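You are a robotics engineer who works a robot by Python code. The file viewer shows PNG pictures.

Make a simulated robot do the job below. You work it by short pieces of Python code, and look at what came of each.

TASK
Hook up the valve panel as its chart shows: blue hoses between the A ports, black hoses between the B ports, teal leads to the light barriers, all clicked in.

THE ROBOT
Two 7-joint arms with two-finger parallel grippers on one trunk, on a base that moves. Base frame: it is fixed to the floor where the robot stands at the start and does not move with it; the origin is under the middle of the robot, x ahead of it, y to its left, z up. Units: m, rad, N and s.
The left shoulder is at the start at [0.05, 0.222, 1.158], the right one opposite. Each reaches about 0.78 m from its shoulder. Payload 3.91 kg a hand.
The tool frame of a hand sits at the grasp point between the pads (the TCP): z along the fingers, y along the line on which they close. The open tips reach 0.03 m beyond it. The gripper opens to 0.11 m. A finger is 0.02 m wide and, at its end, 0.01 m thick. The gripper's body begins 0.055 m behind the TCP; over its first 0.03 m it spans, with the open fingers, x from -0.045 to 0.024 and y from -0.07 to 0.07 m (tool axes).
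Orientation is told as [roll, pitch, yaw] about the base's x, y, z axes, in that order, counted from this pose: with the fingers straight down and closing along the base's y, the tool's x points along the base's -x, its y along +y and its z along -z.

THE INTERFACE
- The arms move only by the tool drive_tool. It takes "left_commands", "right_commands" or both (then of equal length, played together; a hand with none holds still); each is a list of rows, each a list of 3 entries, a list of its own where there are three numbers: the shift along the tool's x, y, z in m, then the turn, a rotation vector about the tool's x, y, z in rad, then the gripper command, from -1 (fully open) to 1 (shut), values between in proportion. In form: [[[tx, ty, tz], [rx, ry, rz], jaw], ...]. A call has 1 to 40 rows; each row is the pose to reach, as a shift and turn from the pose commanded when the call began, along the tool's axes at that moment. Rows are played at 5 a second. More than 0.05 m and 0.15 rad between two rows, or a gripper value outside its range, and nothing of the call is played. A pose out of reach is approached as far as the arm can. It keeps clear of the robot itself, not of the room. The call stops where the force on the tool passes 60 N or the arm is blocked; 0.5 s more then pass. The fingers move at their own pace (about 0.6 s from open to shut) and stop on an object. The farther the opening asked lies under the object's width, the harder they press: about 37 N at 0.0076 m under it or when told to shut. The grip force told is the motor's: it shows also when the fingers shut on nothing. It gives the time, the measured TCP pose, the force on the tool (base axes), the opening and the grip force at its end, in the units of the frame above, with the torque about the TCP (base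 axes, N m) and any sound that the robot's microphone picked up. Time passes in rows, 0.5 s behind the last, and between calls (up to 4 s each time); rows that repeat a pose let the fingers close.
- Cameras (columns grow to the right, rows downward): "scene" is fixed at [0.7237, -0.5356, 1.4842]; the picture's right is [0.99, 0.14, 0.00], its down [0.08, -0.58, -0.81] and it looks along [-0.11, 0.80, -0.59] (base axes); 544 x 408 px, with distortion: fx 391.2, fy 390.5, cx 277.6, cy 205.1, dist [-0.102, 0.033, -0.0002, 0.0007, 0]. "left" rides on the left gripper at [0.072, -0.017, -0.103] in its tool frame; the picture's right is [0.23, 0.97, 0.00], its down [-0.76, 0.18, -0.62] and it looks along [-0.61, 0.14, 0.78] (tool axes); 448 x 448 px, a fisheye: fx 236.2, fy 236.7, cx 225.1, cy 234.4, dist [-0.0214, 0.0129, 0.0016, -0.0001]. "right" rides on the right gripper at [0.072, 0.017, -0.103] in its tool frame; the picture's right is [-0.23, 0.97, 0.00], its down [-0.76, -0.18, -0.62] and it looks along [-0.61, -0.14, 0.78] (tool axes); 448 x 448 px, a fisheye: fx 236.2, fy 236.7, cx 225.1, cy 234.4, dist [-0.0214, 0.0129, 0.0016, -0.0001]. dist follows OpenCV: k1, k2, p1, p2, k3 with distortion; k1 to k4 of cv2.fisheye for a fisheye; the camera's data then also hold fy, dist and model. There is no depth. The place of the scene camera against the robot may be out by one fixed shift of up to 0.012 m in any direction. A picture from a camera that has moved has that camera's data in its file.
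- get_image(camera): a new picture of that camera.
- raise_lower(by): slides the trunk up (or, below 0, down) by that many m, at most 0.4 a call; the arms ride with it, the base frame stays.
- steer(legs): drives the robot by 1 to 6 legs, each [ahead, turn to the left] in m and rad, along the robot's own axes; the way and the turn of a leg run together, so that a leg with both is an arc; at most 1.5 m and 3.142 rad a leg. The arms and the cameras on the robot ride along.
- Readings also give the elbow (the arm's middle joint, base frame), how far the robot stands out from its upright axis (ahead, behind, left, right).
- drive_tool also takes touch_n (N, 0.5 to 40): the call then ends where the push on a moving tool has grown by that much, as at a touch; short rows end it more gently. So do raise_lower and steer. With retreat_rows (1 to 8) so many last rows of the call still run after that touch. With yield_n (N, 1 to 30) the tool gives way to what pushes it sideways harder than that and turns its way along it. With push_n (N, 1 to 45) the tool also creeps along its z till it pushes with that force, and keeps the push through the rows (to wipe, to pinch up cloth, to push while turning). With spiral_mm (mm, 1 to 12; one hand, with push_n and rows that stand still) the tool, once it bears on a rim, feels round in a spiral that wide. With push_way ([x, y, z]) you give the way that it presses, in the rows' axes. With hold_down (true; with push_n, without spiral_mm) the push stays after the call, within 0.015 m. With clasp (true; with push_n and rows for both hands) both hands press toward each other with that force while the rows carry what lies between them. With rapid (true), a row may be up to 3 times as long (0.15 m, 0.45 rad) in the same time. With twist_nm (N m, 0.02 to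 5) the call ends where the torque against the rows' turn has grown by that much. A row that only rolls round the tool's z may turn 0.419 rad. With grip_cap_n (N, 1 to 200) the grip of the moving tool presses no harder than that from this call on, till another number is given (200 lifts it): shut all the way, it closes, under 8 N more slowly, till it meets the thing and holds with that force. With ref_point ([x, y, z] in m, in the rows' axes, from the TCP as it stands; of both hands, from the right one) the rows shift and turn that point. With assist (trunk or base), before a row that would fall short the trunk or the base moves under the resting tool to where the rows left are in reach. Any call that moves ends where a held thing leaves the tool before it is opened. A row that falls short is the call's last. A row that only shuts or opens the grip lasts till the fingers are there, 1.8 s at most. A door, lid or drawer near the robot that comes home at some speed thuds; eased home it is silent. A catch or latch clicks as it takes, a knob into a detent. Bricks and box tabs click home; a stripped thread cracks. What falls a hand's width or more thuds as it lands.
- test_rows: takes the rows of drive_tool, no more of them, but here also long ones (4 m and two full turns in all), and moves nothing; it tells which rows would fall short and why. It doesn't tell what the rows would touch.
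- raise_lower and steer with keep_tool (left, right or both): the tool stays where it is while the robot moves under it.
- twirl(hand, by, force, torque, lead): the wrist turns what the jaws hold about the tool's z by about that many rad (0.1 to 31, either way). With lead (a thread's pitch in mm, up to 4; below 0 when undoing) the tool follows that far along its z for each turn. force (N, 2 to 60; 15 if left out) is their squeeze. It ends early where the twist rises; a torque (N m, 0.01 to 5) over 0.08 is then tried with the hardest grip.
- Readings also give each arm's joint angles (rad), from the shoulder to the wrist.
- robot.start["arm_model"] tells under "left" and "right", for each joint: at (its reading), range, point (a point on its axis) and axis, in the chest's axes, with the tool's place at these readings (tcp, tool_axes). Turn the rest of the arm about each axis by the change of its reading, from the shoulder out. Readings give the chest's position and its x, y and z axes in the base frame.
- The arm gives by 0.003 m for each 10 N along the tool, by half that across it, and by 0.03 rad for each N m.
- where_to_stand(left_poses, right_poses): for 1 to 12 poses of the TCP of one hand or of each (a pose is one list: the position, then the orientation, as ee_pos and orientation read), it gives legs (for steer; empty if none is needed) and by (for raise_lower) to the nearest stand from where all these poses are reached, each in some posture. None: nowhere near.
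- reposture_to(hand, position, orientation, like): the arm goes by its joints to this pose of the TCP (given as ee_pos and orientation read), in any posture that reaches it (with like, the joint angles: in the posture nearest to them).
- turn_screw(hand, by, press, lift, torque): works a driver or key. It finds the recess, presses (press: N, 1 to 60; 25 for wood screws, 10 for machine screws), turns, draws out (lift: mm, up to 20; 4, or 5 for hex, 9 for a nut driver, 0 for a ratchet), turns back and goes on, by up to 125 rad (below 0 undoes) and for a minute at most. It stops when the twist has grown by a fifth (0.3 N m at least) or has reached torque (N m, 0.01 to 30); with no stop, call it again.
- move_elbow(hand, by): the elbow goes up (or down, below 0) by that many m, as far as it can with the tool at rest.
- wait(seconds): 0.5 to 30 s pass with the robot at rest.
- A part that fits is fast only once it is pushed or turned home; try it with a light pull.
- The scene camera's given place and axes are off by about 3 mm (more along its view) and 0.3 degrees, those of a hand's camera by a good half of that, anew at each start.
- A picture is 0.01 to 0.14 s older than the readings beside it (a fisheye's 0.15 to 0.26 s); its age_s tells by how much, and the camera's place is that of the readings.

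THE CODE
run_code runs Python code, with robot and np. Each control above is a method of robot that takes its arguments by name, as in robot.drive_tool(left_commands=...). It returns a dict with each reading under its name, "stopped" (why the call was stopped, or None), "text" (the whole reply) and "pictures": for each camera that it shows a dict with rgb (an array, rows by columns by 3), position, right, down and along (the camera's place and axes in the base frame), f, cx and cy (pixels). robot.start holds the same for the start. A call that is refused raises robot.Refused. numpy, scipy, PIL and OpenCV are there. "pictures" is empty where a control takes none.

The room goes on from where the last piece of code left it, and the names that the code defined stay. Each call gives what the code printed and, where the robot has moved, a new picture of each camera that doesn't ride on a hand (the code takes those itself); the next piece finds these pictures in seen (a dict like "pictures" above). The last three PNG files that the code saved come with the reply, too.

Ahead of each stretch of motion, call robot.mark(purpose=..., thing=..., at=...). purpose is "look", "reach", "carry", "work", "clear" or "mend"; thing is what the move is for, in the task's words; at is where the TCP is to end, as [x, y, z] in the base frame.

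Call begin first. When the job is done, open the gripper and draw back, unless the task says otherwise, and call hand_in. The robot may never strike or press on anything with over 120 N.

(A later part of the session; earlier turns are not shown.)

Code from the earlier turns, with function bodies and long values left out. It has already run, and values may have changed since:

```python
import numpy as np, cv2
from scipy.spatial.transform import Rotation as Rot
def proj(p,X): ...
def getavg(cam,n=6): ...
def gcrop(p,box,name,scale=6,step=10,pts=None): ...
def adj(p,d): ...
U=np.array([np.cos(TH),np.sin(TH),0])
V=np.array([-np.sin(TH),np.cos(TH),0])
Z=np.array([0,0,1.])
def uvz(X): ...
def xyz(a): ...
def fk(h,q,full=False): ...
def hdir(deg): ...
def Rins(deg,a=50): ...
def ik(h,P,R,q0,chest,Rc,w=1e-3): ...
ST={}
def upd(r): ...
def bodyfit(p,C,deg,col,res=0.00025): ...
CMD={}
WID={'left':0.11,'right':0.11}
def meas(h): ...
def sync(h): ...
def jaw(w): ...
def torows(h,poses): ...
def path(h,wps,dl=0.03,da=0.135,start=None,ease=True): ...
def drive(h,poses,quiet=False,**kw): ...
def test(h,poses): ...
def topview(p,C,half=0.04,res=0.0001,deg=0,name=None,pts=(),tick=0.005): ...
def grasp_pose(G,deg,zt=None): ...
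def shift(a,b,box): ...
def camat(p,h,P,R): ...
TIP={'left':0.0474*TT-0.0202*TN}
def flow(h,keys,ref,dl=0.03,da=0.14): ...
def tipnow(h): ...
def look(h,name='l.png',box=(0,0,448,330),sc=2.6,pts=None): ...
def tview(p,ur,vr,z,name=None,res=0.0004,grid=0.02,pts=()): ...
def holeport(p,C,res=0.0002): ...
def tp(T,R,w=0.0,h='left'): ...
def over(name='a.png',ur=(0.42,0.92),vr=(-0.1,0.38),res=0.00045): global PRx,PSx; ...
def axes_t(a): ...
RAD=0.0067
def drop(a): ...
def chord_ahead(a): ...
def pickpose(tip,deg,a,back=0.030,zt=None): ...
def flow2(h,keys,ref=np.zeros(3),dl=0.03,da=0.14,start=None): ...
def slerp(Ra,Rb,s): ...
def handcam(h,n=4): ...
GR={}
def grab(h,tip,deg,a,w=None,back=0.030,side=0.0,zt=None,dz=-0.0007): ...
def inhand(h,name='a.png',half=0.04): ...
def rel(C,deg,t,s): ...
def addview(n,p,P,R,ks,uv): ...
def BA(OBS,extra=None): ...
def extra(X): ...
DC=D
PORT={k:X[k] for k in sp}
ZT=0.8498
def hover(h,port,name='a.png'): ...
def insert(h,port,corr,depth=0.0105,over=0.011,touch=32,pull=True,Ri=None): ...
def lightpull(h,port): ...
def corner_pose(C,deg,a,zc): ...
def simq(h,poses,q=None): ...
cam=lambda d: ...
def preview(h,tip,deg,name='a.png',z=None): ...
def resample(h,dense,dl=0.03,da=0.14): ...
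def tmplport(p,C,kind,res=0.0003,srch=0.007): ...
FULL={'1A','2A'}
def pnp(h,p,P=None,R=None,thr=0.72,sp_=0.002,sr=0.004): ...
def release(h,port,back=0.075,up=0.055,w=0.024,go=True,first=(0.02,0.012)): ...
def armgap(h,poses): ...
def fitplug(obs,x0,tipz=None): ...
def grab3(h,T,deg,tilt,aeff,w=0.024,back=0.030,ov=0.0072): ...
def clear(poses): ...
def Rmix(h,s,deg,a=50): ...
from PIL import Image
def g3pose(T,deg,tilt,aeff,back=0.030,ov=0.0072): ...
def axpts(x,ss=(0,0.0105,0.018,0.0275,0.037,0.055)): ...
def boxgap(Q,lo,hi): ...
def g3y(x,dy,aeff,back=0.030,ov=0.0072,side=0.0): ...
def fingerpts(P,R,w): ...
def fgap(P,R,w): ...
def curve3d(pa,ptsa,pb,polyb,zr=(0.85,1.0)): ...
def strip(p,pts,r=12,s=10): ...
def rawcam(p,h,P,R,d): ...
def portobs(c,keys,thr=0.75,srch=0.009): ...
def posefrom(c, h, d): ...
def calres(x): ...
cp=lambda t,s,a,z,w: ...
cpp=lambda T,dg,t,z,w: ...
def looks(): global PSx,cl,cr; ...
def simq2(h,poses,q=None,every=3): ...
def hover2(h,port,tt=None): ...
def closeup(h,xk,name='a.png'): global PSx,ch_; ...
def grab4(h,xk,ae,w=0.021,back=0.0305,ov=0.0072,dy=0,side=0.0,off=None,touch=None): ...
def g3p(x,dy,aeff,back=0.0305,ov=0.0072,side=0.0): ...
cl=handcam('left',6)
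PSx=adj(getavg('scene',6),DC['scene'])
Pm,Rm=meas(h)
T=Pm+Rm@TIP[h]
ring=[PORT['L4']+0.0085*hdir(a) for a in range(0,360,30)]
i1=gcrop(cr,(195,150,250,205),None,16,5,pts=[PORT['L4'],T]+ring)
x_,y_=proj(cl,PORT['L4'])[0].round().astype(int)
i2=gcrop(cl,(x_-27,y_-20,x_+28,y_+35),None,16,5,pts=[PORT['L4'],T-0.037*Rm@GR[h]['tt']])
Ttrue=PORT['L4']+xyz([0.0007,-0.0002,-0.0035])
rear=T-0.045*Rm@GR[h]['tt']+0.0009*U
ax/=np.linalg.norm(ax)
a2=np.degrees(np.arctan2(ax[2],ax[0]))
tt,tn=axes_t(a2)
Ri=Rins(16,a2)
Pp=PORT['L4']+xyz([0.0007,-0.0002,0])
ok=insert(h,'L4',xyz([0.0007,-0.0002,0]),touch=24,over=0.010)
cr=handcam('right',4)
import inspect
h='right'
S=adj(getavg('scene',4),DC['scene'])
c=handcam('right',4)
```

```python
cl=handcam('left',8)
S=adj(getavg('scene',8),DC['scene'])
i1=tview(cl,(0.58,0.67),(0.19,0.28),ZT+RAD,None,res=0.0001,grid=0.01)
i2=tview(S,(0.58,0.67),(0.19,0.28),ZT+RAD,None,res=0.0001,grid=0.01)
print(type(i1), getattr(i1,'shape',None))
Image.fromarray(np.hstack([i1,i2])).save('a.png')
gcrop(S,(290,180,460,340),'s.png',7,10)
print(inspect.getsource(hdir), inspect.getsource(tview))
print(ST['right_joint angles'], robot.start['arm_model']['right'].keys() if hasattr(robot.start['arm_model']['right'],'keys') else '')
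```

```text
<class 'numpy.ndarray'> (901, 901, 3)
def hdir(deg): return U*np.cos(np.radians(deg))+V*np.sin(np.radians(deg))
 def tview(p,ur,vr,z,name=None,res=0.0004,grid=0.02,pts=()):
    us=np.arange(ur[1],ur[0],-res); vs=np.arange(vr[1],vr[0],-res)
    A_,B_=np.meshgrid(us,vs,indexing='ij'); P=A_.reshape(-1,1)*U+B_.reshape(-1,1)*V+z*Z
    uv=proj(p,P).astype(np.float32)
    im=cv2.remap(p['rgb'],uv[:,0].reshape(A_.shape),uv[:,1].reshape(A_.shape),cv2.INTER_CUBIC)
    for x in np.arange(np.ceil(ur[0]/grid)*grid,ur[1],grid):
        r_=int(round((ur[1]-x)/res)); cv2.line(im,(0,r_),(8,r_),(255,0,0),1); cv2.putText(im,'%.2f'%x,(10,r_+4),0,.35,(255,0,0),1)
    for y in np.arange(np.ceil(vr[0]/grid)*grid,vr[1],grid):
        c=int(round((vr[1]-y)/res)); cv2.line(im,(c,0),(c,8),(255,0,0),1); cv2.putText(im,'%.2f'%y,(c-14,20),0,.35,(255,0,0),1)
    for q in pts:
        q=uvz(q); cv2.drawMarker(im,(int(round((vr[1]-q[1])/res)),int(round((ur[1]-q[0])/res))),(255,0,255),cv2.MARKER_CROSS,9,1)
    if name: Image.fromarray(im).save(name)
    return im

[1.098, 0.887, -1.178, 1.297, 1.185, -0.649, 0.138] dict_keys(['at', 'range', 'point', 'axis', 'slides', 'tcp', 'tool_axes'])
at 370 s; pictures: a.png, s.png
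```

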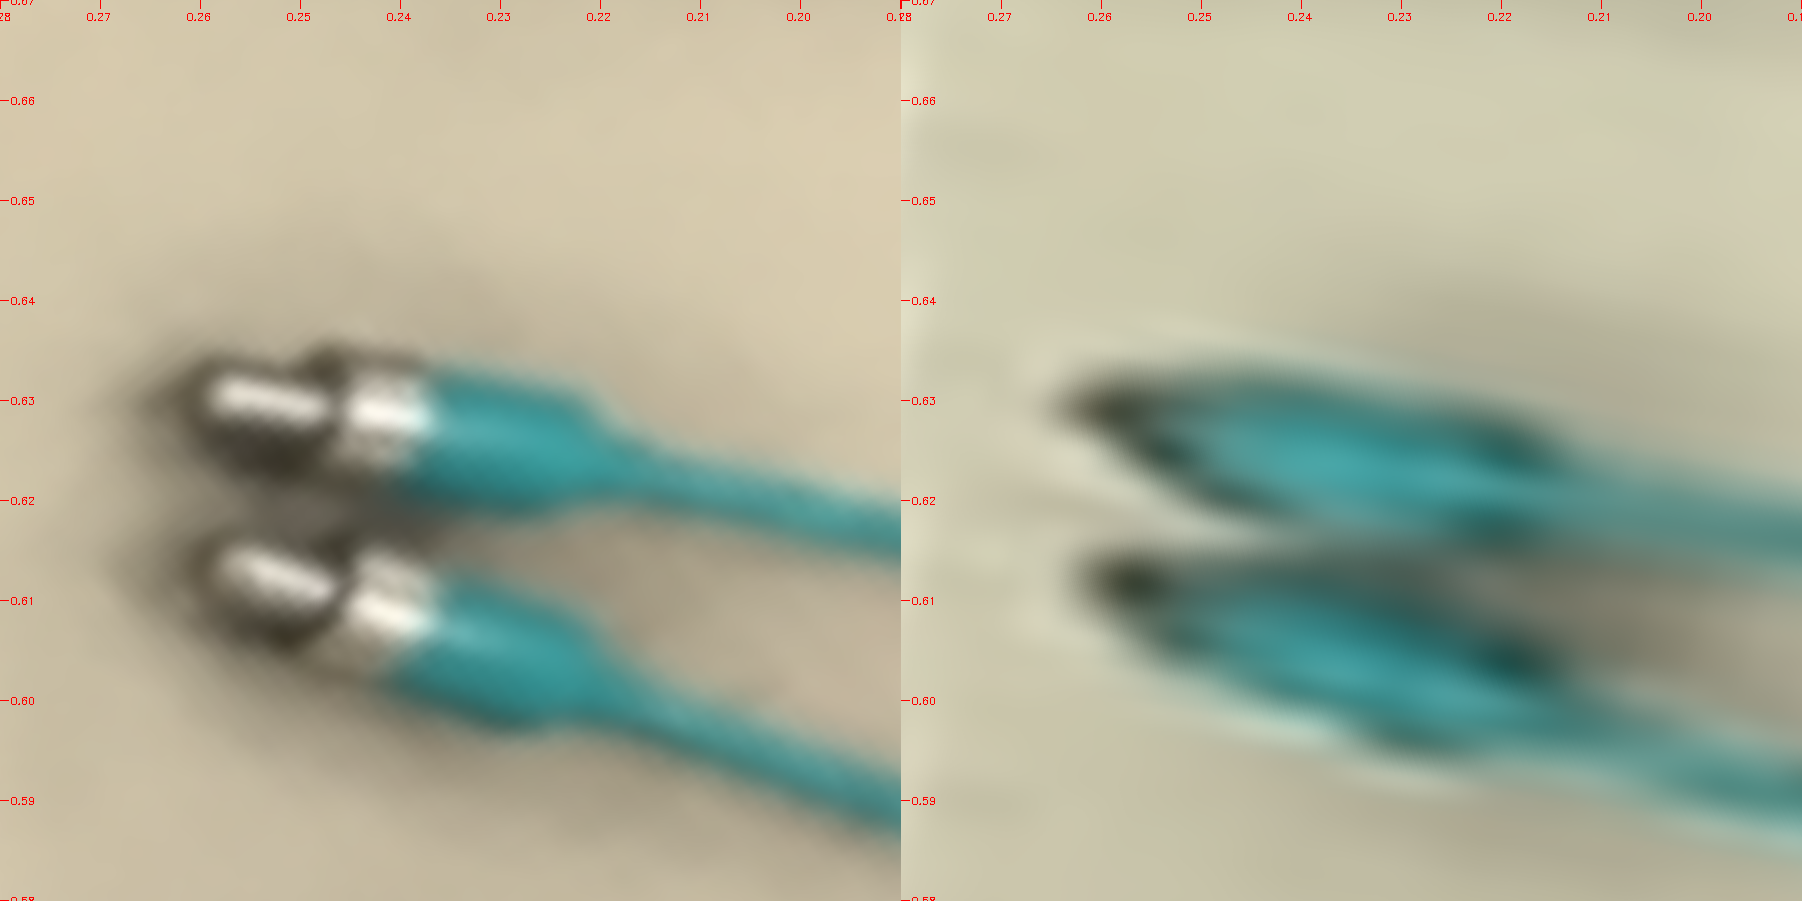

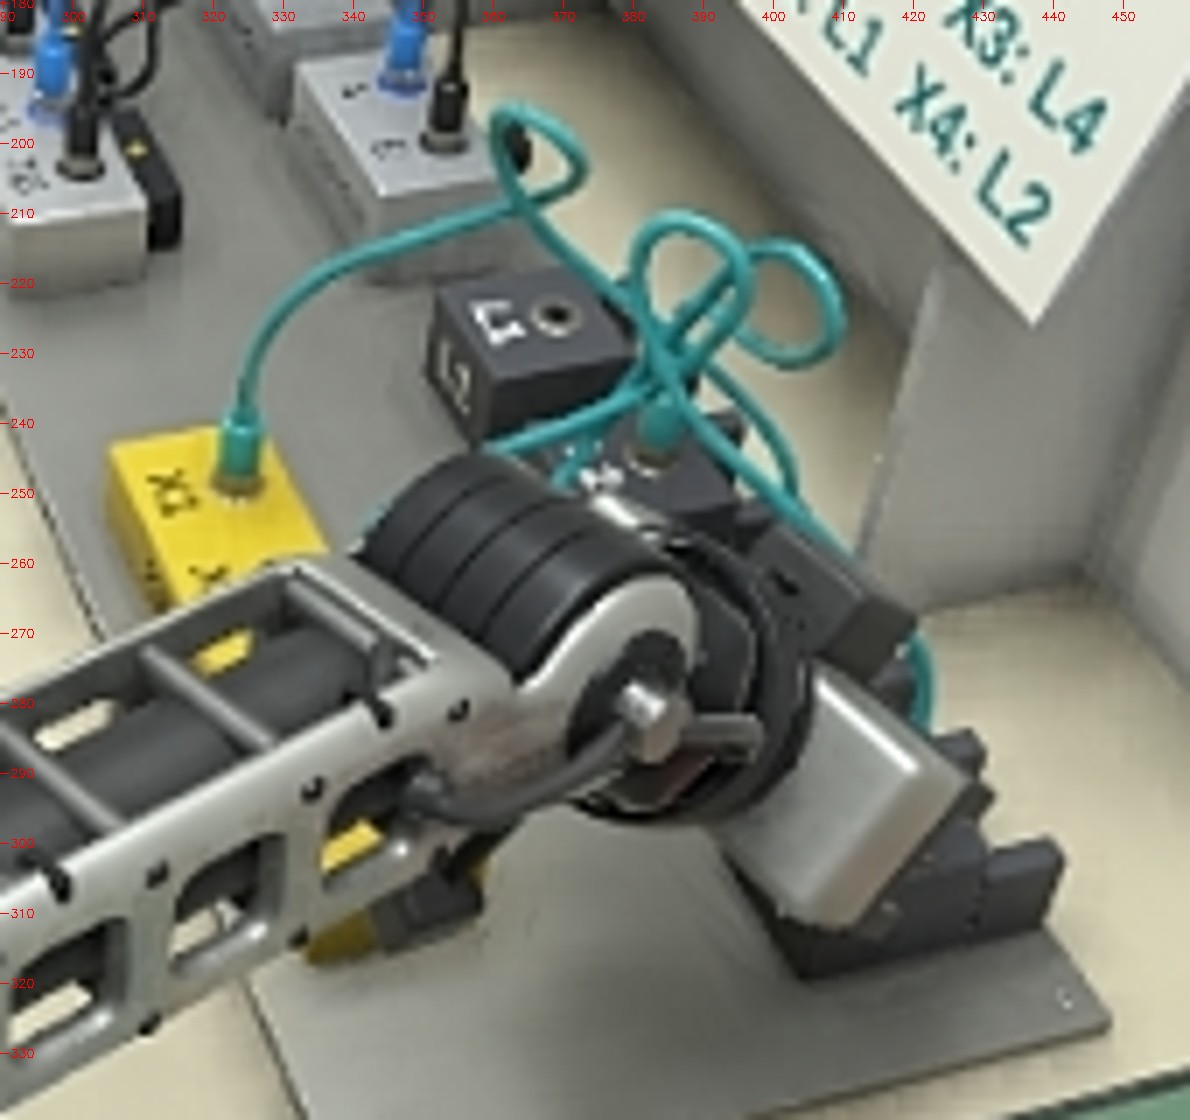

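```python
h='right'
Pn=GR[h]['Pn']; Ri=CMD[h][1]; d=Ri[:,2]*[1,1,0]; d/=np.linalg.norm(d); w=0.020
T1=xyz([0.6135,0.258,ZT+RAD]); dg=73
Ph,Rh=corner_pose(rel(T1,dg,-48,0),dg,45,ZT+0.035)
print(uvz(Ph), np.degrees(Rot.from_matrix(Ri.T@Rh).as_rotvec()))
keys=[(Pn-0.018*d+0.013*Z,Ri,w),(Pn-0.09*d+0.04*Z,Ri,w),(xyz([0.665,-0.36,0.99]),slerp(Ri,Rh,0.08),w),(xyz([0.60,-0.2,0.99]),slerp(Ri,Rh,0.36),w),(xyz([0.585,0.05,0.97]),slerp(Ri,Rh,0.76),w),(Ph,Rh,w)]
ps=[(Pn,Ri,w)]*2+flow2(h,keys,start=(Pn,Ri,w))
print(len(ps)); simq(h,ps); armgap(h,ps[::3]+ps[-1:]); test(h,ps)
for P,R,_ in ps[::2]:
    print(uvz(P).round(3),'tip',uvz(P+R@[0,0,0.03]).round(3),'cam',uvz(P+R@[0.072,0.017,-0.103]).round(3),'bodyL',uvz(P+R@[0,0.07,-0.07]).round(3),'bodyR',uvz(P+R@[0,-0.07,-0.07]).round(3))
print(robot.start['arm_model']['right']['range'])
```

```text
[0.5953 0.1986 0.9131] [  5.81    52.9359 132.0698]
30
0 [ 1.09  0.89 -1.18  1.31  1.17 -0.64  0.15] 0.0 [ 0.43 -0.48  1.08]
4 [ 1.05  1.2  -1.15  1.69  1.15 -0.67  0.3 ] 0.0 [ 0.36 -0.53  1.11]
8 [ 1.01  1.49 -1.13  2.16  1.09 -0.8   0.79] 0.0 [ 0.29 -0.55  1.15]
12 [ 1.07  1.23 -1.1   2.36  1.04 -1.22  1.5 ] 0.0 [ 0.36 -0.53  1.11]
16 [ 1.11  0.79 -1.11  2.3   1.05 -1.49  2.13] 0.0 [ 0.45 -0.46  1.07]
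20 [ 1.06  0.4  -1.13  2.09  0.98 -1.51  2.61] 0.0 [ 0.5  -0.36  1.03]
24 [ 0.94  0.08 -1.13  1.79  0.84 -1.37  2.95] 0.0 [ 0.49 -0.26  0.99]
28 [ 0.67 -0.24 -0.97  1.45  0.57 -1.22  3.  ] 0.0 [ 0.43 -0.17  0.95]
29 [ 0.67 -0.24 -0.97  1.45  0.57 -1.21  3.  ] 0.0 [ 0.43 -0.17  0.95]
gap to other arm [0.62 0.63 0.62 0.58 0.5  0.43 0.33 0.25 0.17 0.1  0.09]
30 every row is in reach
[ 0.845 -0.352  0.93 ] tip [ 0.867 -0.346  0.911] cam [ 0.72  -0.37   0.941] bodyL [ 0.774 -0.3    0.975] bodyR [ 0.813 -0.434  0.975]
[ 0.821 -0.359  0.947] tip [ 0.843 -0.353  0.927] cam [ 0.696 -0.377  0.958] bodyL [ 0.75  -0.307  0.992] bodyR [ 0.789 -0.441  0.992]
[ 0.768 -0.377  0.967] tip [ 0.79  -0.37   0.948] cam [ 0.643 -0.395  0.978] bodyL [ 0.697 -0.324  1.012] bodyR [ 0.736 -0.459  1.012]
[ 0.711 -0.372  0.983] tip [ 0.732 -0.366  0.963] cam [ 0.586 -0.383  1.   ] bodyL [ 0.646 -0.318  1.035] bodyR [ 0.676 -0.454  1.025]
[ 0.655 -0.354  0.99 ] tip [ 0.675 -0.349  0.969] cam [ 0.531 -0.355  1.017] bodyL [ 0.6   -0.299  1.051] bodyR [ 0.616 -0.437  1.028]
[ 0.624 -0.305  0.99 ] tip [ 0.642 -0.299  0.967] cam [ 0.506 -0.292  1.034] bodyL [ 0.587 -0.252  1.065] bodyR [ 0.577 -0.385  1.023]
[ 0.609 -0.247  0.99 ] tip [ 0.625 -0.24   0.966] cam [ 0.5   -0.225  1.05 ] bodyL [ 0.588 -0.2    1.074] bodyR [ 0.555 -0.324  1.02 ]
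[ 0.598 -0.188  0.99 ] tip [ 0.612 -0.181  0.965] cam [ 0.5   -0.16   1.066] bodyL [ 0.594 -0.151  1.081] bodyR [ 0.536 -0.261  1.017]
[ 0.589 -0.129  0.988] tip [ 0.601 -0.12   0.962] cam [ 0.507 -0.098  1.08 ] bodyL [ 0.602 -0.105  1.083] bodyR [ 0.521 -0.196  1.015]
[ 0.585 -0.07   0.984] tip [ 0.595 -0.059  0.958] cam [ 0.52  -0.041  1.089] bodyL [ 0.613 -0.06   1.078] bodyR [ 0.511 -0.129  1.011]
[ 0.584 -0.01   0.978] tip [0.593 0.002 0.952] cam [0.537 0.012 1.093] bodyL [ 0.624 -0.018  1.068] bodyR [ 0.506 -0.062  1.008]
[0.585 0.049 0.97 ] tip [0.592 0.064 0.945] cam [0.556 0.062 1.093] bodyL [0.633 0.023 1.053] bodyR [0.503 0.005 1.004]
[0.587 0.107 0.955] tip [0.594 0.124 0.931] cam [0.574 0.107 1.081] bodyL [0.64  0.064 1.027] bodyR [0.504 0.07  0.995]
[0.591 0.161 0.932] tip [0.597 0.18  0.909] cam [0.593 0.147 1.058] bodyL [0.645 0.103 0.991] bodyR [0.509 0.131 0.977]
[0.595 0.198 0.914] tip [0.601 0.218 0.892] cam [0.605 0.172 1.037] bodyL [0.648 0.13  0.963] bodyR [0.514 0.171 0.963]
[[-1.15192, 2.96706], [-0.40143, 2.56563], [-2.56563, 2.56563], [0.03491, 2.51327], [-2.86234, 2.86234], [-2.00713, 2.00713], [-3.00197, 3.00197]]
at 370 s; pictures: scene
```

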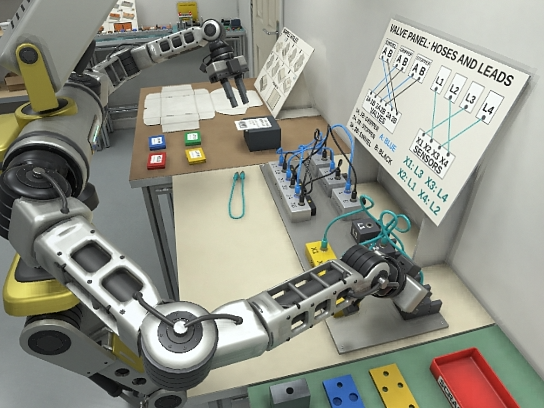

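```python
dg=77
Ph,Rh=corner_pose(rel(T1,71,-50,0),dg,45,ZT+0.035)
keys=[(Pn-0.018*d+0.013*Z,Ri,w),(Pn-0.09*d+0.04*Z-0.012*V,Ri,w),(xyz([0.662,-0.368,0.99]),slerp(Ri,Rh,0.08),w),(xyz([0.60,-0.2,0.99]),slerp(Ri,Rh,0.34),w),(xyz([0.585,0.05,0.97]),slerp(Ri,Rh,0.72),w),(Ph,Rh,0.015)]
ps=[(Pn,Ri,w)]*2+flow2(h,keys,start=(Pn,Ri,w))
robot.mark(purpose='clear',thing='teal plug in L4',at=list(ps[7][0]))
r=drive(h,ps[:8])
if not r['stopped'] and np.linalg.norm(r['right_contact_force'])<5:
    robot.mark(purpose='reach',thing='plug of the last teal lead',at=list(Ph))
    r=drive(h,ps[8:])
    c=preview(h,T1,71)
    gcrop(c,(0,0,448,300),'l.png',2.4,20)
    S=adj(getavg('scene',6),DC['scene']); gcrop(S,(290,180,460,340),'s.png',7,10)
print(ST['right_joint angles'])
```

```text
t 372.4 stopped None
right uvz [ 0.6925 -0.3781  0.9878] F [ 0.2  0.9 -0.5] T [ 0.01  0.02 -0.01] w 0.0202 gf 0.1 q [ 0.98  1.42 -1.09  1.99  1.15 -0.75  0.54] elb [ 0.3  -0.55  1.14]
  err mm [ 2.2 -0.9  0.8] rot [-0.004  0.008 -0.001] rows 8
  >> ["right joints allow a turn about the tool's z of: [2.443, -3.491]"]
t 377.4 stopped None
right uvz [0.5919 0.1962 0.9152] F [-1.  -0.3 -0.2] T [ 0.02 -0.01 -0.02] w 0.0152 gf 0.0 q [ 0.71 -0.21 -0.99  1.44  0.67 -1.2   2.96] elb [ 0.44 -0.18  0.95]
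  err mm [-2.2 -0.8  2.1] rot [-0.002  0.008 -0.003] rows 23
  >> ["right joints allow a turn about the tool's z of: [0.175, -6.283]"]
hand-cmd [-0.7 -0.5  1.5]
[0.71, -0.213, -0.991, 1.438, 0.67, -1.203, 2.957]
at 377 s; pictures: scene, a.png, l.png, s.png
```

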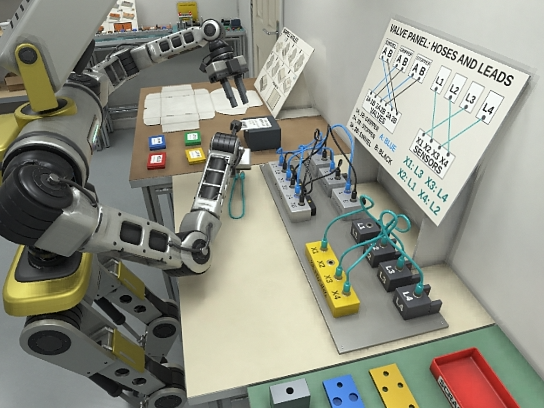

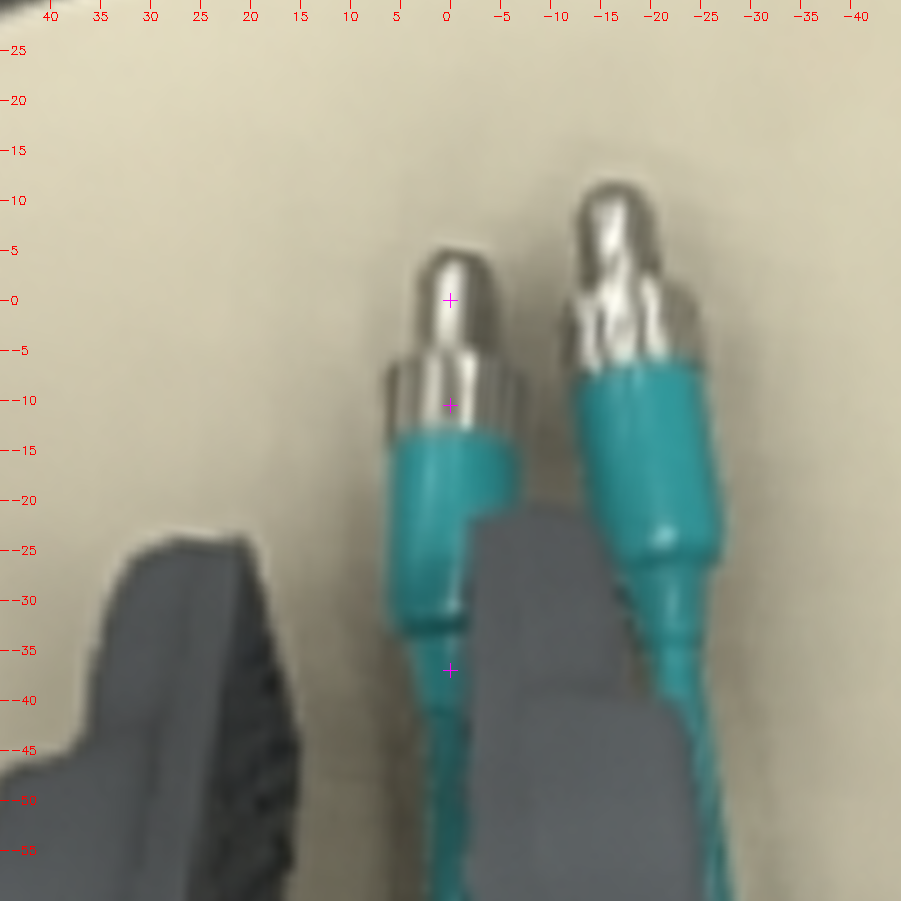

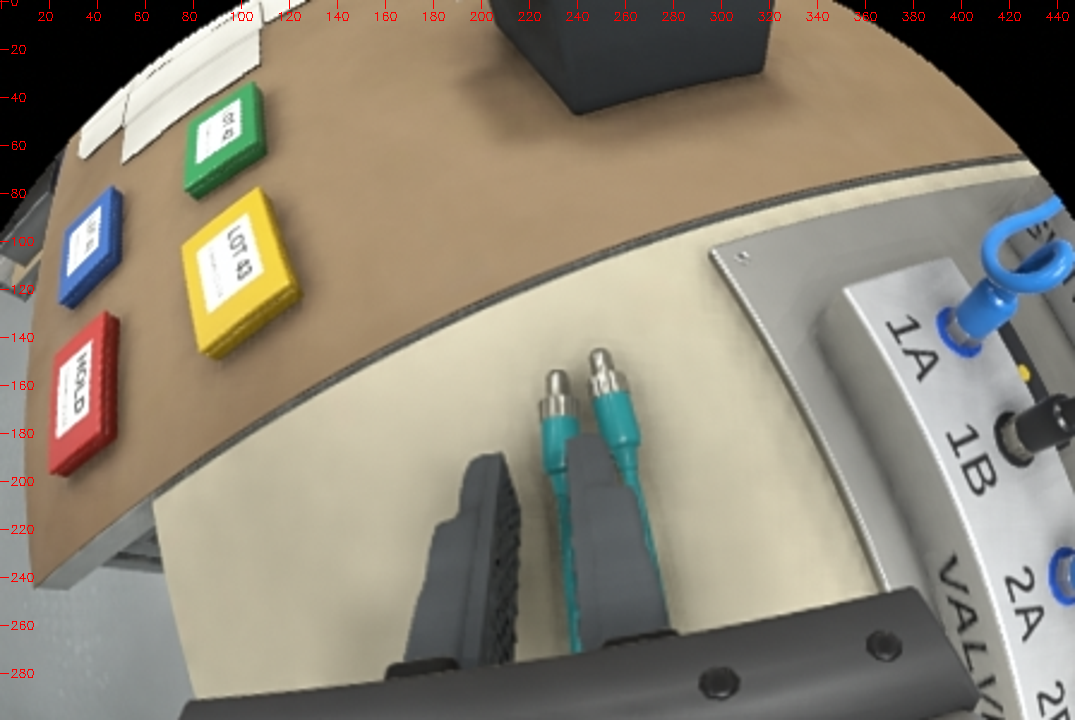

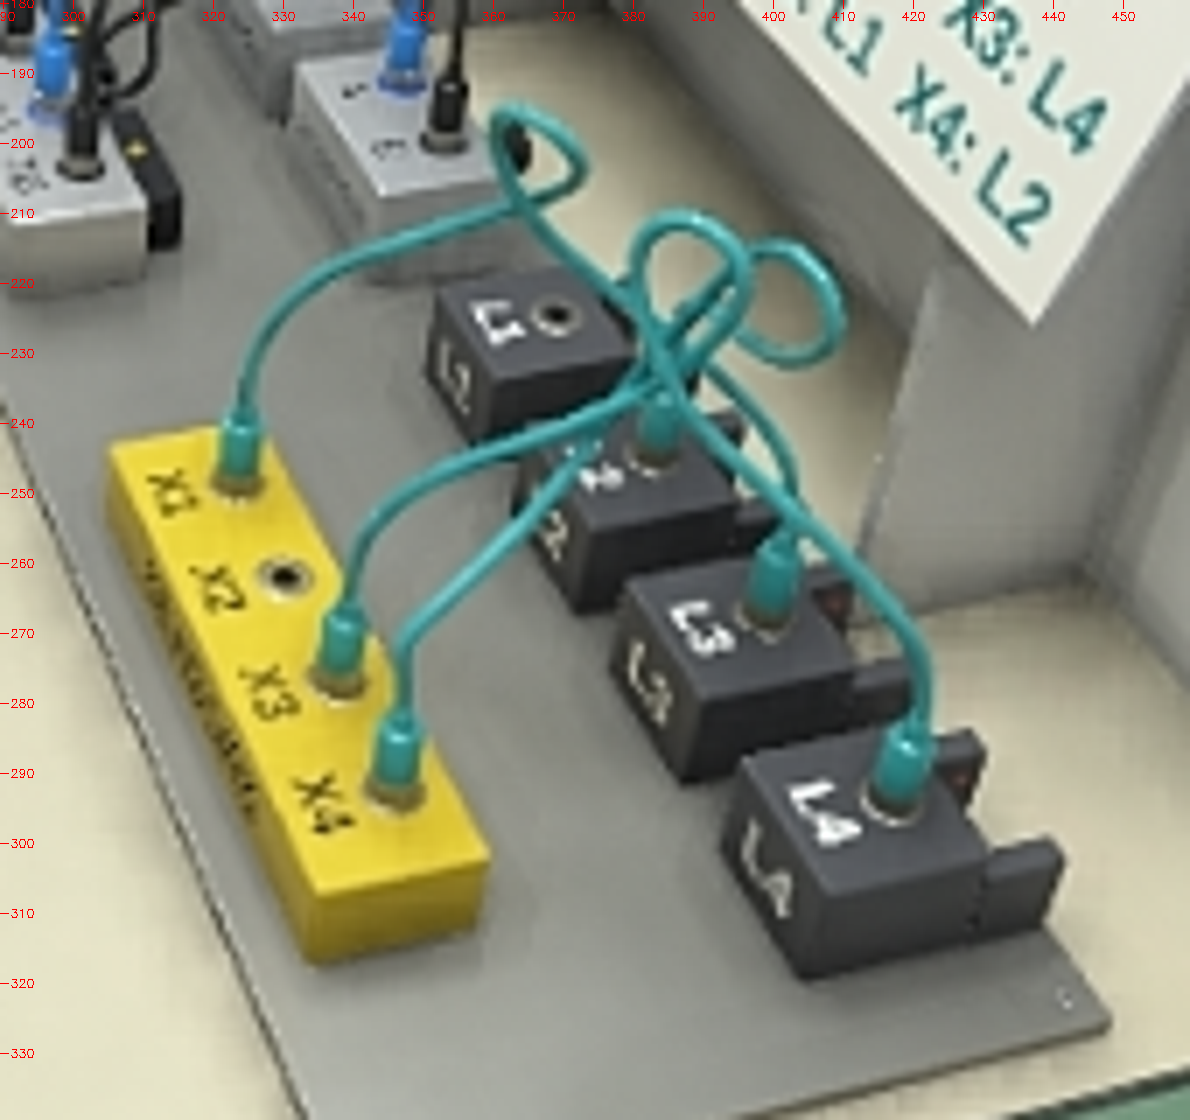

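```python
T=rel(T1,71,4.5,-0.6); dgp=70.3; dg=76
off=c['P']-CMD[h][0]
def cq(t,z,w,s=0.0,dg=dg):
    P,R=corner_pose(rel(T,dgp,t,s),dg,45,ZT+z); return (P-off,R,w)
ps=[cq(-51,0.018,0.015),cq(-50,0.004,0.015),cq(-48,0.001,0.026),cq(-45,0.001,0.038),cq(-44,0.001,0.038),cq(-38,0.001,0.028),cq(-30,0.0003,0.020)]
simq(h,ps); test(h,ps)
ch=np.array(ST['chest position']); Rc=np.array(ST['chest axes']).T
print(ch,uvz(ch))
q=np.array(ST[h+'_joint angles'])
for dq in (-0.3,-0.15,0,0.15,0.3):
    q0=q.copy(); q0[0]+=dq; q0[2]-=dq*0.5
    q1,e=ik(h,ps[-1][0],ps[-1][1],q0,ch,Rc); print(q1.round(2),round(e,4),uvz(ch+Rc@fk(h,q1,True)[2][3]).round(3))
S=adj(getavg('scene',6),DC['scene']); 
E=np.array(ST['right_elbow']) if 'right_elbow' in ST else None
print([k for k in ST.keys() if 'elb' in k], E, uvz(E))
gcrop(S,(120,130,280,320),'s.png',6,10,pts=[E,E*[1,1,0]+ZT*Z])
```

```text
0 [ 0.69 -0.22 -1.01  1.39  0.64 -1.14  2.94] 0.0 [ 0.44 -0.18  0.95]
4 [ 0.68 -0.23 -1.03  1.32  0.65 -1.09  2.92] 0.0 [ 0.44 -0.17  0.95]
6 [ 0.7  -0.28 -1.02  1.24  0.65 -1.06  2.91] 0.0 [ 0.44 -0.16  0.96]
7 every row is in reach
[0.1962 0.0391 1.163 ] [ 0.1966 -0.0372  1.163 ]
[ 0.62 -0.33 -0.92  1.24  0.56 -1.11  2.82] 0.0 [ 0.419 -0.147  0.946]
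[ 0.67 -0.3  -0.97  1.24  0.61 -1.09  2.86] 0.0 [ 0.428 -0.154  0.95 ]
[ 0.7  -0.28 -1.02  1.24  0.64 -1.06  2.9 ] 0.0 [ 0.436 -0.159  0.955]
[ 0.74 -0.26 -1.07  1.24  0.69 -1.03  2.95] 0.0 [ 0.446 -0.165  0.961]
[ 0.79 -0.24 -1.13  1.24  0.73 -1.    2.99] 0.0 [ 0.455 -0.171  0.968]
['left_elbow', 'right_elbow'] [ 0.4794 -0.0014  0.9524] [ 0.444  -0.1809  0.9524]
at 377 s; pictures: scene, s.png
```

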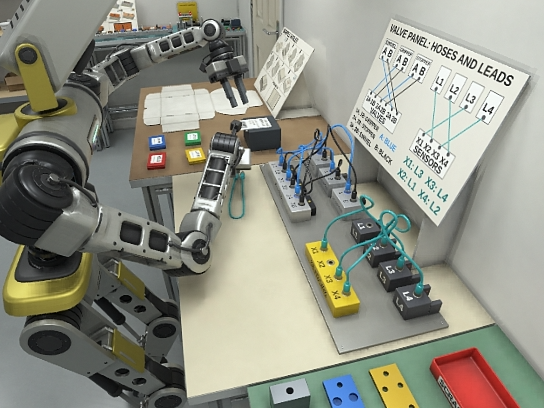

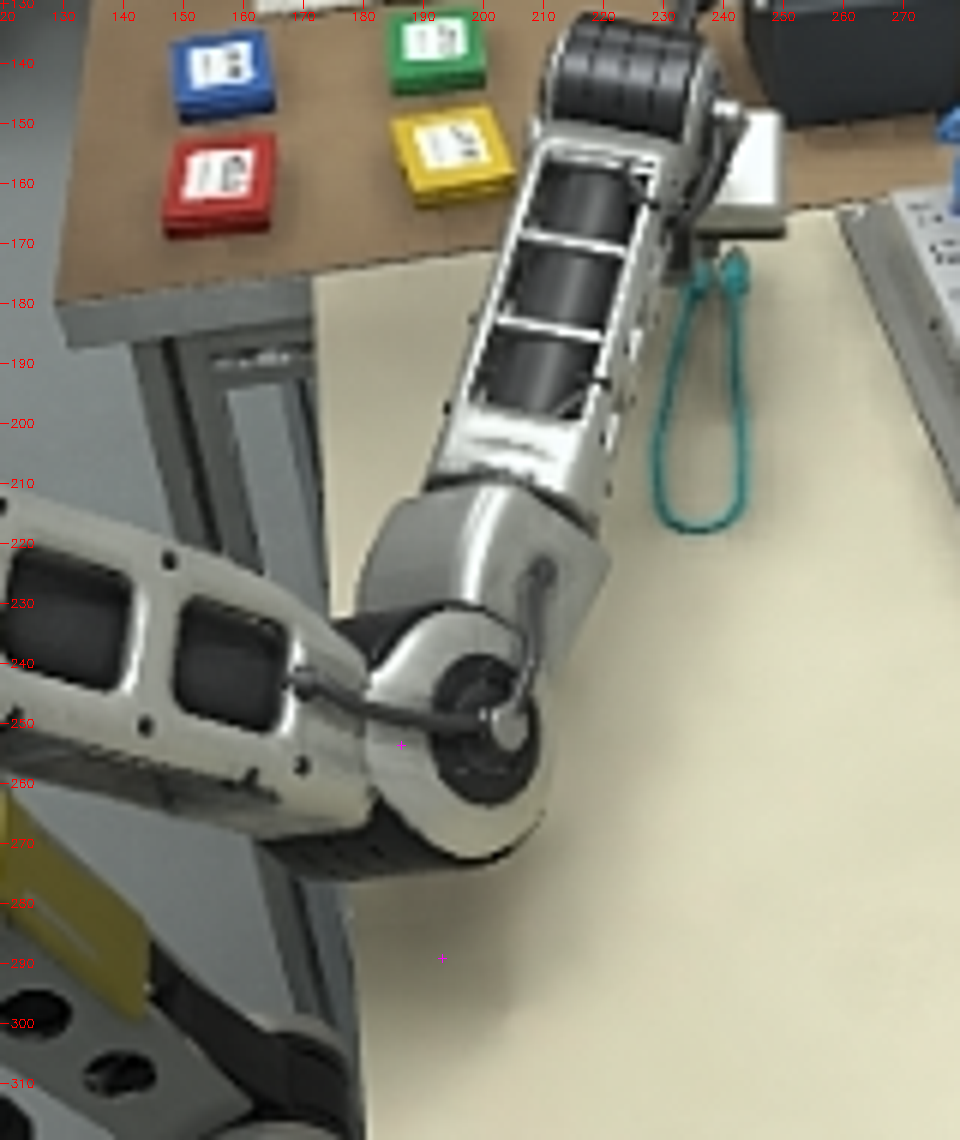

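```python
robot.mark(purpose='reach',thing='plug of the last teal lead',at=list(ps[-1][0]))
r=drive(h,[cq(-51,0.018,0.015),cq(-50,0.005,0.015),cq(-49,0.0015,0.022),cq(-47,0.001,0.031),cq(-45,0.001,0.038)])
c=preview(h,T,dgp)
```

```text
t 378.7 stopped None
right uvz [0.5972 0.206  0.8786] F [-0.7 -0.5  0.7] T [ 0.01 -0.01  0.  ] w 0.0383 gf 0.1 q [ 0.67 -0.24 -1.01  1.33  0.64 -1.1   2.91] elb [ 0.43 -0.17  0.95]
  err mm [-0.5 -0.5  1. ] rot [-0.004  0.008 -0.002] rows 5
  >> ["right joints allow a turn about the tool's z of: [0.175, -6.283]"]
hand-cmd [0.  0.1 1.4]
at 379 s; pictures: scene, a.png
```

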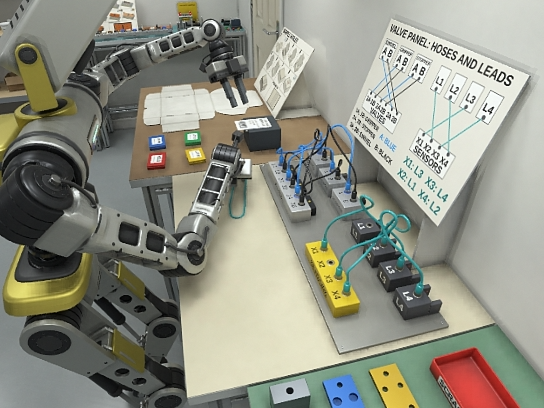

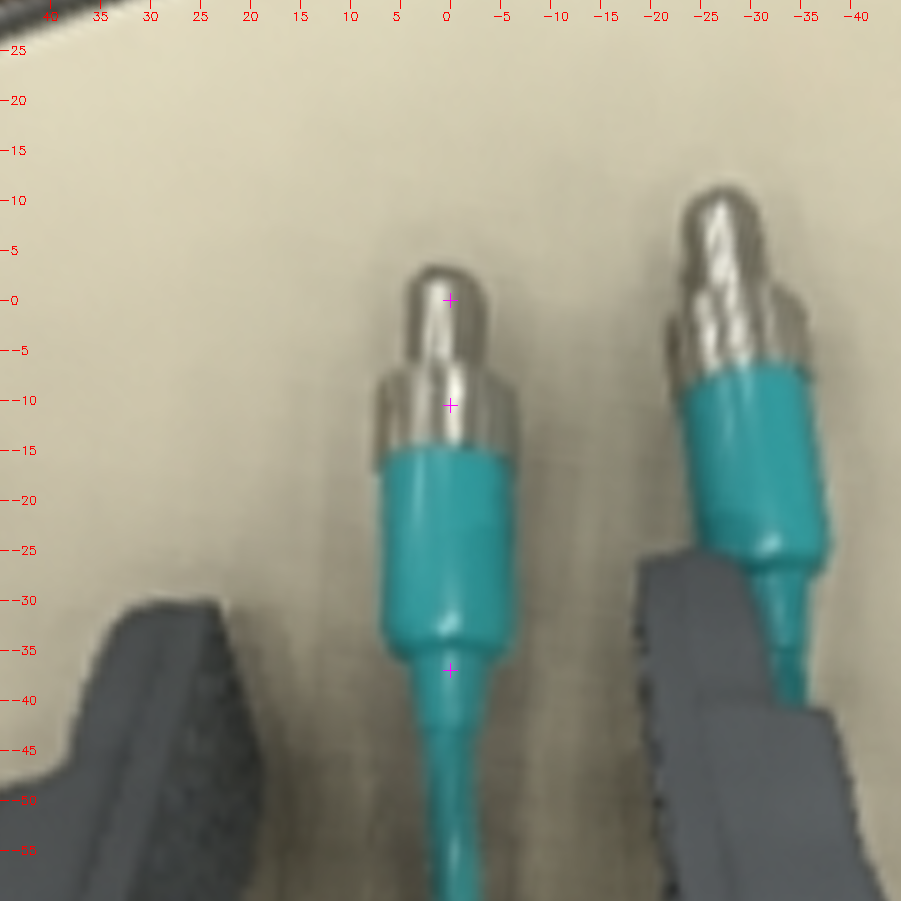

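```python
T=rel(T,dgp,2.3,0.3); dgp=71; off=c['P']-CMD[h][0]
dg=74
ps=[cq(-43,0.001,0.028,dg=75.5),cq(-37,0.0006,0.021,dg=75),cq(-30,0.0003,0.020,dg=74)]
r=drive(h,ps)
if not r['stopped'] and np.linalg.norm(r['right_contact_force'])<5:
    r=drive(h,[(ps[-1][0],ps[-1][1],0.0)])
    tt,tn=axes_t(45); TIP[h]=(0.030+chord_ahead(45))*tt-(drop(45)-RAD)*tn; GR[h]=dict(a=45,deg=74,tt=tt,tn=tn)
    print(TIP[h]); inhand(h,'a.png')
else: preview(h,T,dgp)
```

```text
t 380.0 stopped None
right uvz [0.6033 0.2208 0.8782] F [ 1.  -0.4  1. ] T [-0.02 -0.01 -0.02] w 0.0202 gf 0.0 q [ 0.69 -0.29 -1.    1.25  0.6  -1.08  2.93] elb [ 0.43 -0.15  0.95]
  err mm [ 1.  -1.6  1.2] rot [-0.004  0.006  0.003] rows 3
  >> ["right joints allow a turn about the tool's z of: [0.175, -6.283]"]
t 380.6 stopped None
right uvz [0.6031 0.2211 0.8782] F [0.8 0.6 0.8] T [0.01 0.01 0.01] w 0.0122 gf 37.5 q [ 0.69 -0.29 -1.    1.25  0.6  -1.08  2.93] elb [ 0.43 -0.15  0.95]
  err mm [ 0.8 -1.3  1.2] rot [-0.006  0.008  0.003] rows 1
  >> ["right joints allow a turn about the tool's z of: [0.175, -6.283]"]
[0.016  0.     0.0465]
at 381 s; pictures: scene, a.png
```

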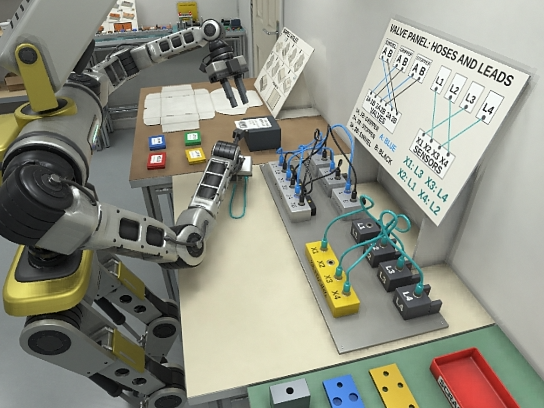

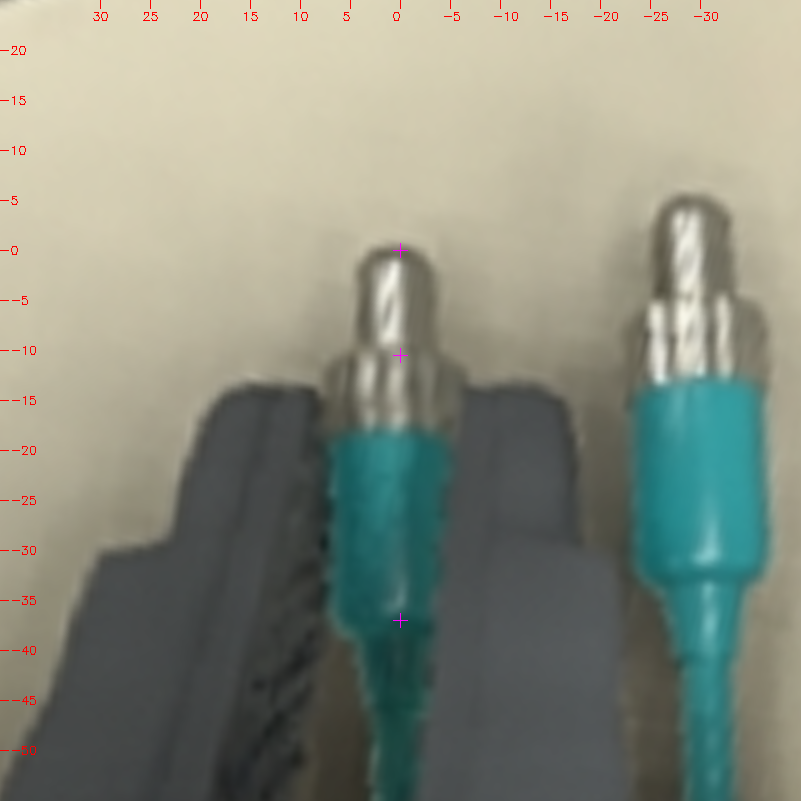

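```python
R0=CMD[h][1]; Ri=Rins(2,45); T0=tipnow(h); Pp=PORT['X2']+0.0016*U
print(np.degrees(Rot.from_matrix(R0.T@Ri).as_rotvec()))
keys=[(T0+0.03*Z-0.008*hdir(74),slerp(R0,Ri,0.03),0),(xyz([0.61,0.15,0.93]),slerp(R0,Ri,0.24),0),(xyz([0.62,-0.02,0.945]),slerp(R0,Ri,0.58),0),(xyz([0.668,-0.175,0.935]),slerp(R0,Ri,0.92),0),(Pp+0.026*Z-0.014*U,Ri,0),(Pp+0.016*Z,Ri,0)]
ps=flow2(h,keys,ref=TIP[h])
simq(h,ps); test(h,ps)
for P,R,_ in ps[::2]:
    print(uvz(P+R@TIP[h]).round(3),'cam',uvz(P+R@[0.072,0.017,-0.103]).round(3),'bodyL',uvz(P+R@[0,0.07,-0.07]).round(3),'bodyR',uvz(P+R@[0,-0.07,-0.07]).round(3))
```

```text
[  -0.      -59.8088 -116.4178]
0 [ 0.73 -0.29 -1.    1.32  0.61 -1.17  2.94] 0.0 [ 0.44 -0.16  0.96]
4 [ 0.91 -0.07 -1.01  1.64  0.77 -1.54  2.7 ] 0.0 [ 0.49 -0.22  0.99]
8 [ 1.06  0.19 -1.06  1.9   0.89 -1.75  2.35] 0.0 [ 0.51 -0.3   1.03]
12 [ 1.15  0.51 -1.15  2.14  0.86 -1.76  1.91] 0.0 [ 0.5  -0.39  1.06]
16 [ 1.17  0.83 -1.29  2.21  0.65 -1.5   1.4 ] 0.0 [ 0.45 -0.46  1.08]
20 [ 1.15  0.85 -1.34  2.02  0.56 -1.26  1.2 ] 0.0 [ 0.44 -0.47  1.08]
21 every row is in reach
[0.613 0.258 0.883] cam [0.609 0.195 1.03 ] bodyL [0.656 0.153 0.959] bodyR [0.52  0.187 0.954]
[0.61  0.213 0.914] cam [0.596 0.172 1.068] bodyL [0.658 0.128 1.01 ] bodyR [0.52  0.138 0.985]
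[0.61  0.155 0.929] cam [0.585 0.132 1.086] bodyL [0.657 0.091 1.04 ] bodyR [0.523 0.078 1.002]
[0.611 0.096 0.937] cam [0.567 0.093 1.092] bodyL [0.651 0.059 1.063] bodyR [0.528 0.016 1.012]
[0.614 0.035 0.943] cam [0.549 0.048 1.09 ] bodyL [0.641 0.026 1.077] bodyR [ 0.535 -0.046  1.02 ]
[ 0.621 -0.024  0.945] cam [ 0.535 -0.     1.079] bodyL [ 0.63  -0.007  1.08 ] bodyR [ 0.546 -0.105  1.026]
[ 0.63  -0.084  0.943] cam [ 0.523 -0.056  1.06 ] bodyL [ 0.617 -0.046  1.074] bodyR [ 0.558 -0.164  1.028]
[ 0.646 -0.142  0.939] cam [ 0.521 -0.116  1.036] bodyL [ 0.608 -0.087  1.059] bodyR [ 0.576 -0.22   1.028]
[ 0.679 -0.184  0.933] cam [ 0.539 -0.166  1.01 ] bodyL [ 0.618 -0.119  1.036] bodyR [ 0.61  -0.258  1.024]
[ 0.729 -0.212  0.912] cam [ 0.583 -0.2    0.978] bodyL [ 0.655 -0.145  1.006] bodyR [ 0.66  -0.285  1.006]
[ 0.738 -0.211  0.905] cam [ 0.592 -0.2    0.971] bodyL [ 0.665 -0.144  0.998] bodyR [ 0.67  -0.284  0.998]
at 381 s; pictures: scene
```

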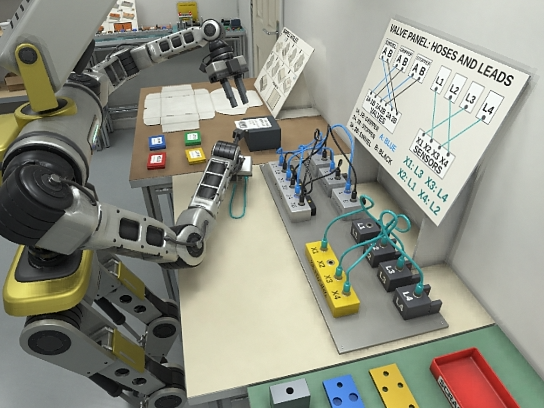

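```python
robot.mark(purpose='carry',thing='teal lead to port X2',at=list(ps[-1][0]))
r=drive(h,ps)
e,cc=hover2(h,'X2')
cl=handcam('left',4); gcrop(cl,(30,60,230,280),'s.png',5,20)
```

```text
t 385.1 stopped None
right uvz [ 0.7158 -0.2133  0.9483] F [ 0.6 -0.4  0.1] T [ 0.    0.01 -0.01] w 0.0121 gf 36.7 q [ 1.13  0.85 -1.33  2.01  0.56 -1.26  1.19] elb [ 0.44 -0.47  1.08]
  err mm [-0.7 -1.1 -0.7] rot [ 1.36   0.692 -0.581] rows 21
  >> ["right joints allow a turn about the tool's z of: [2.967, -4.887]"]
no ports
tip-port [-10.1  25.   19.6]
at 385 s; pictures: scene, l.png, a.png, s.png
```

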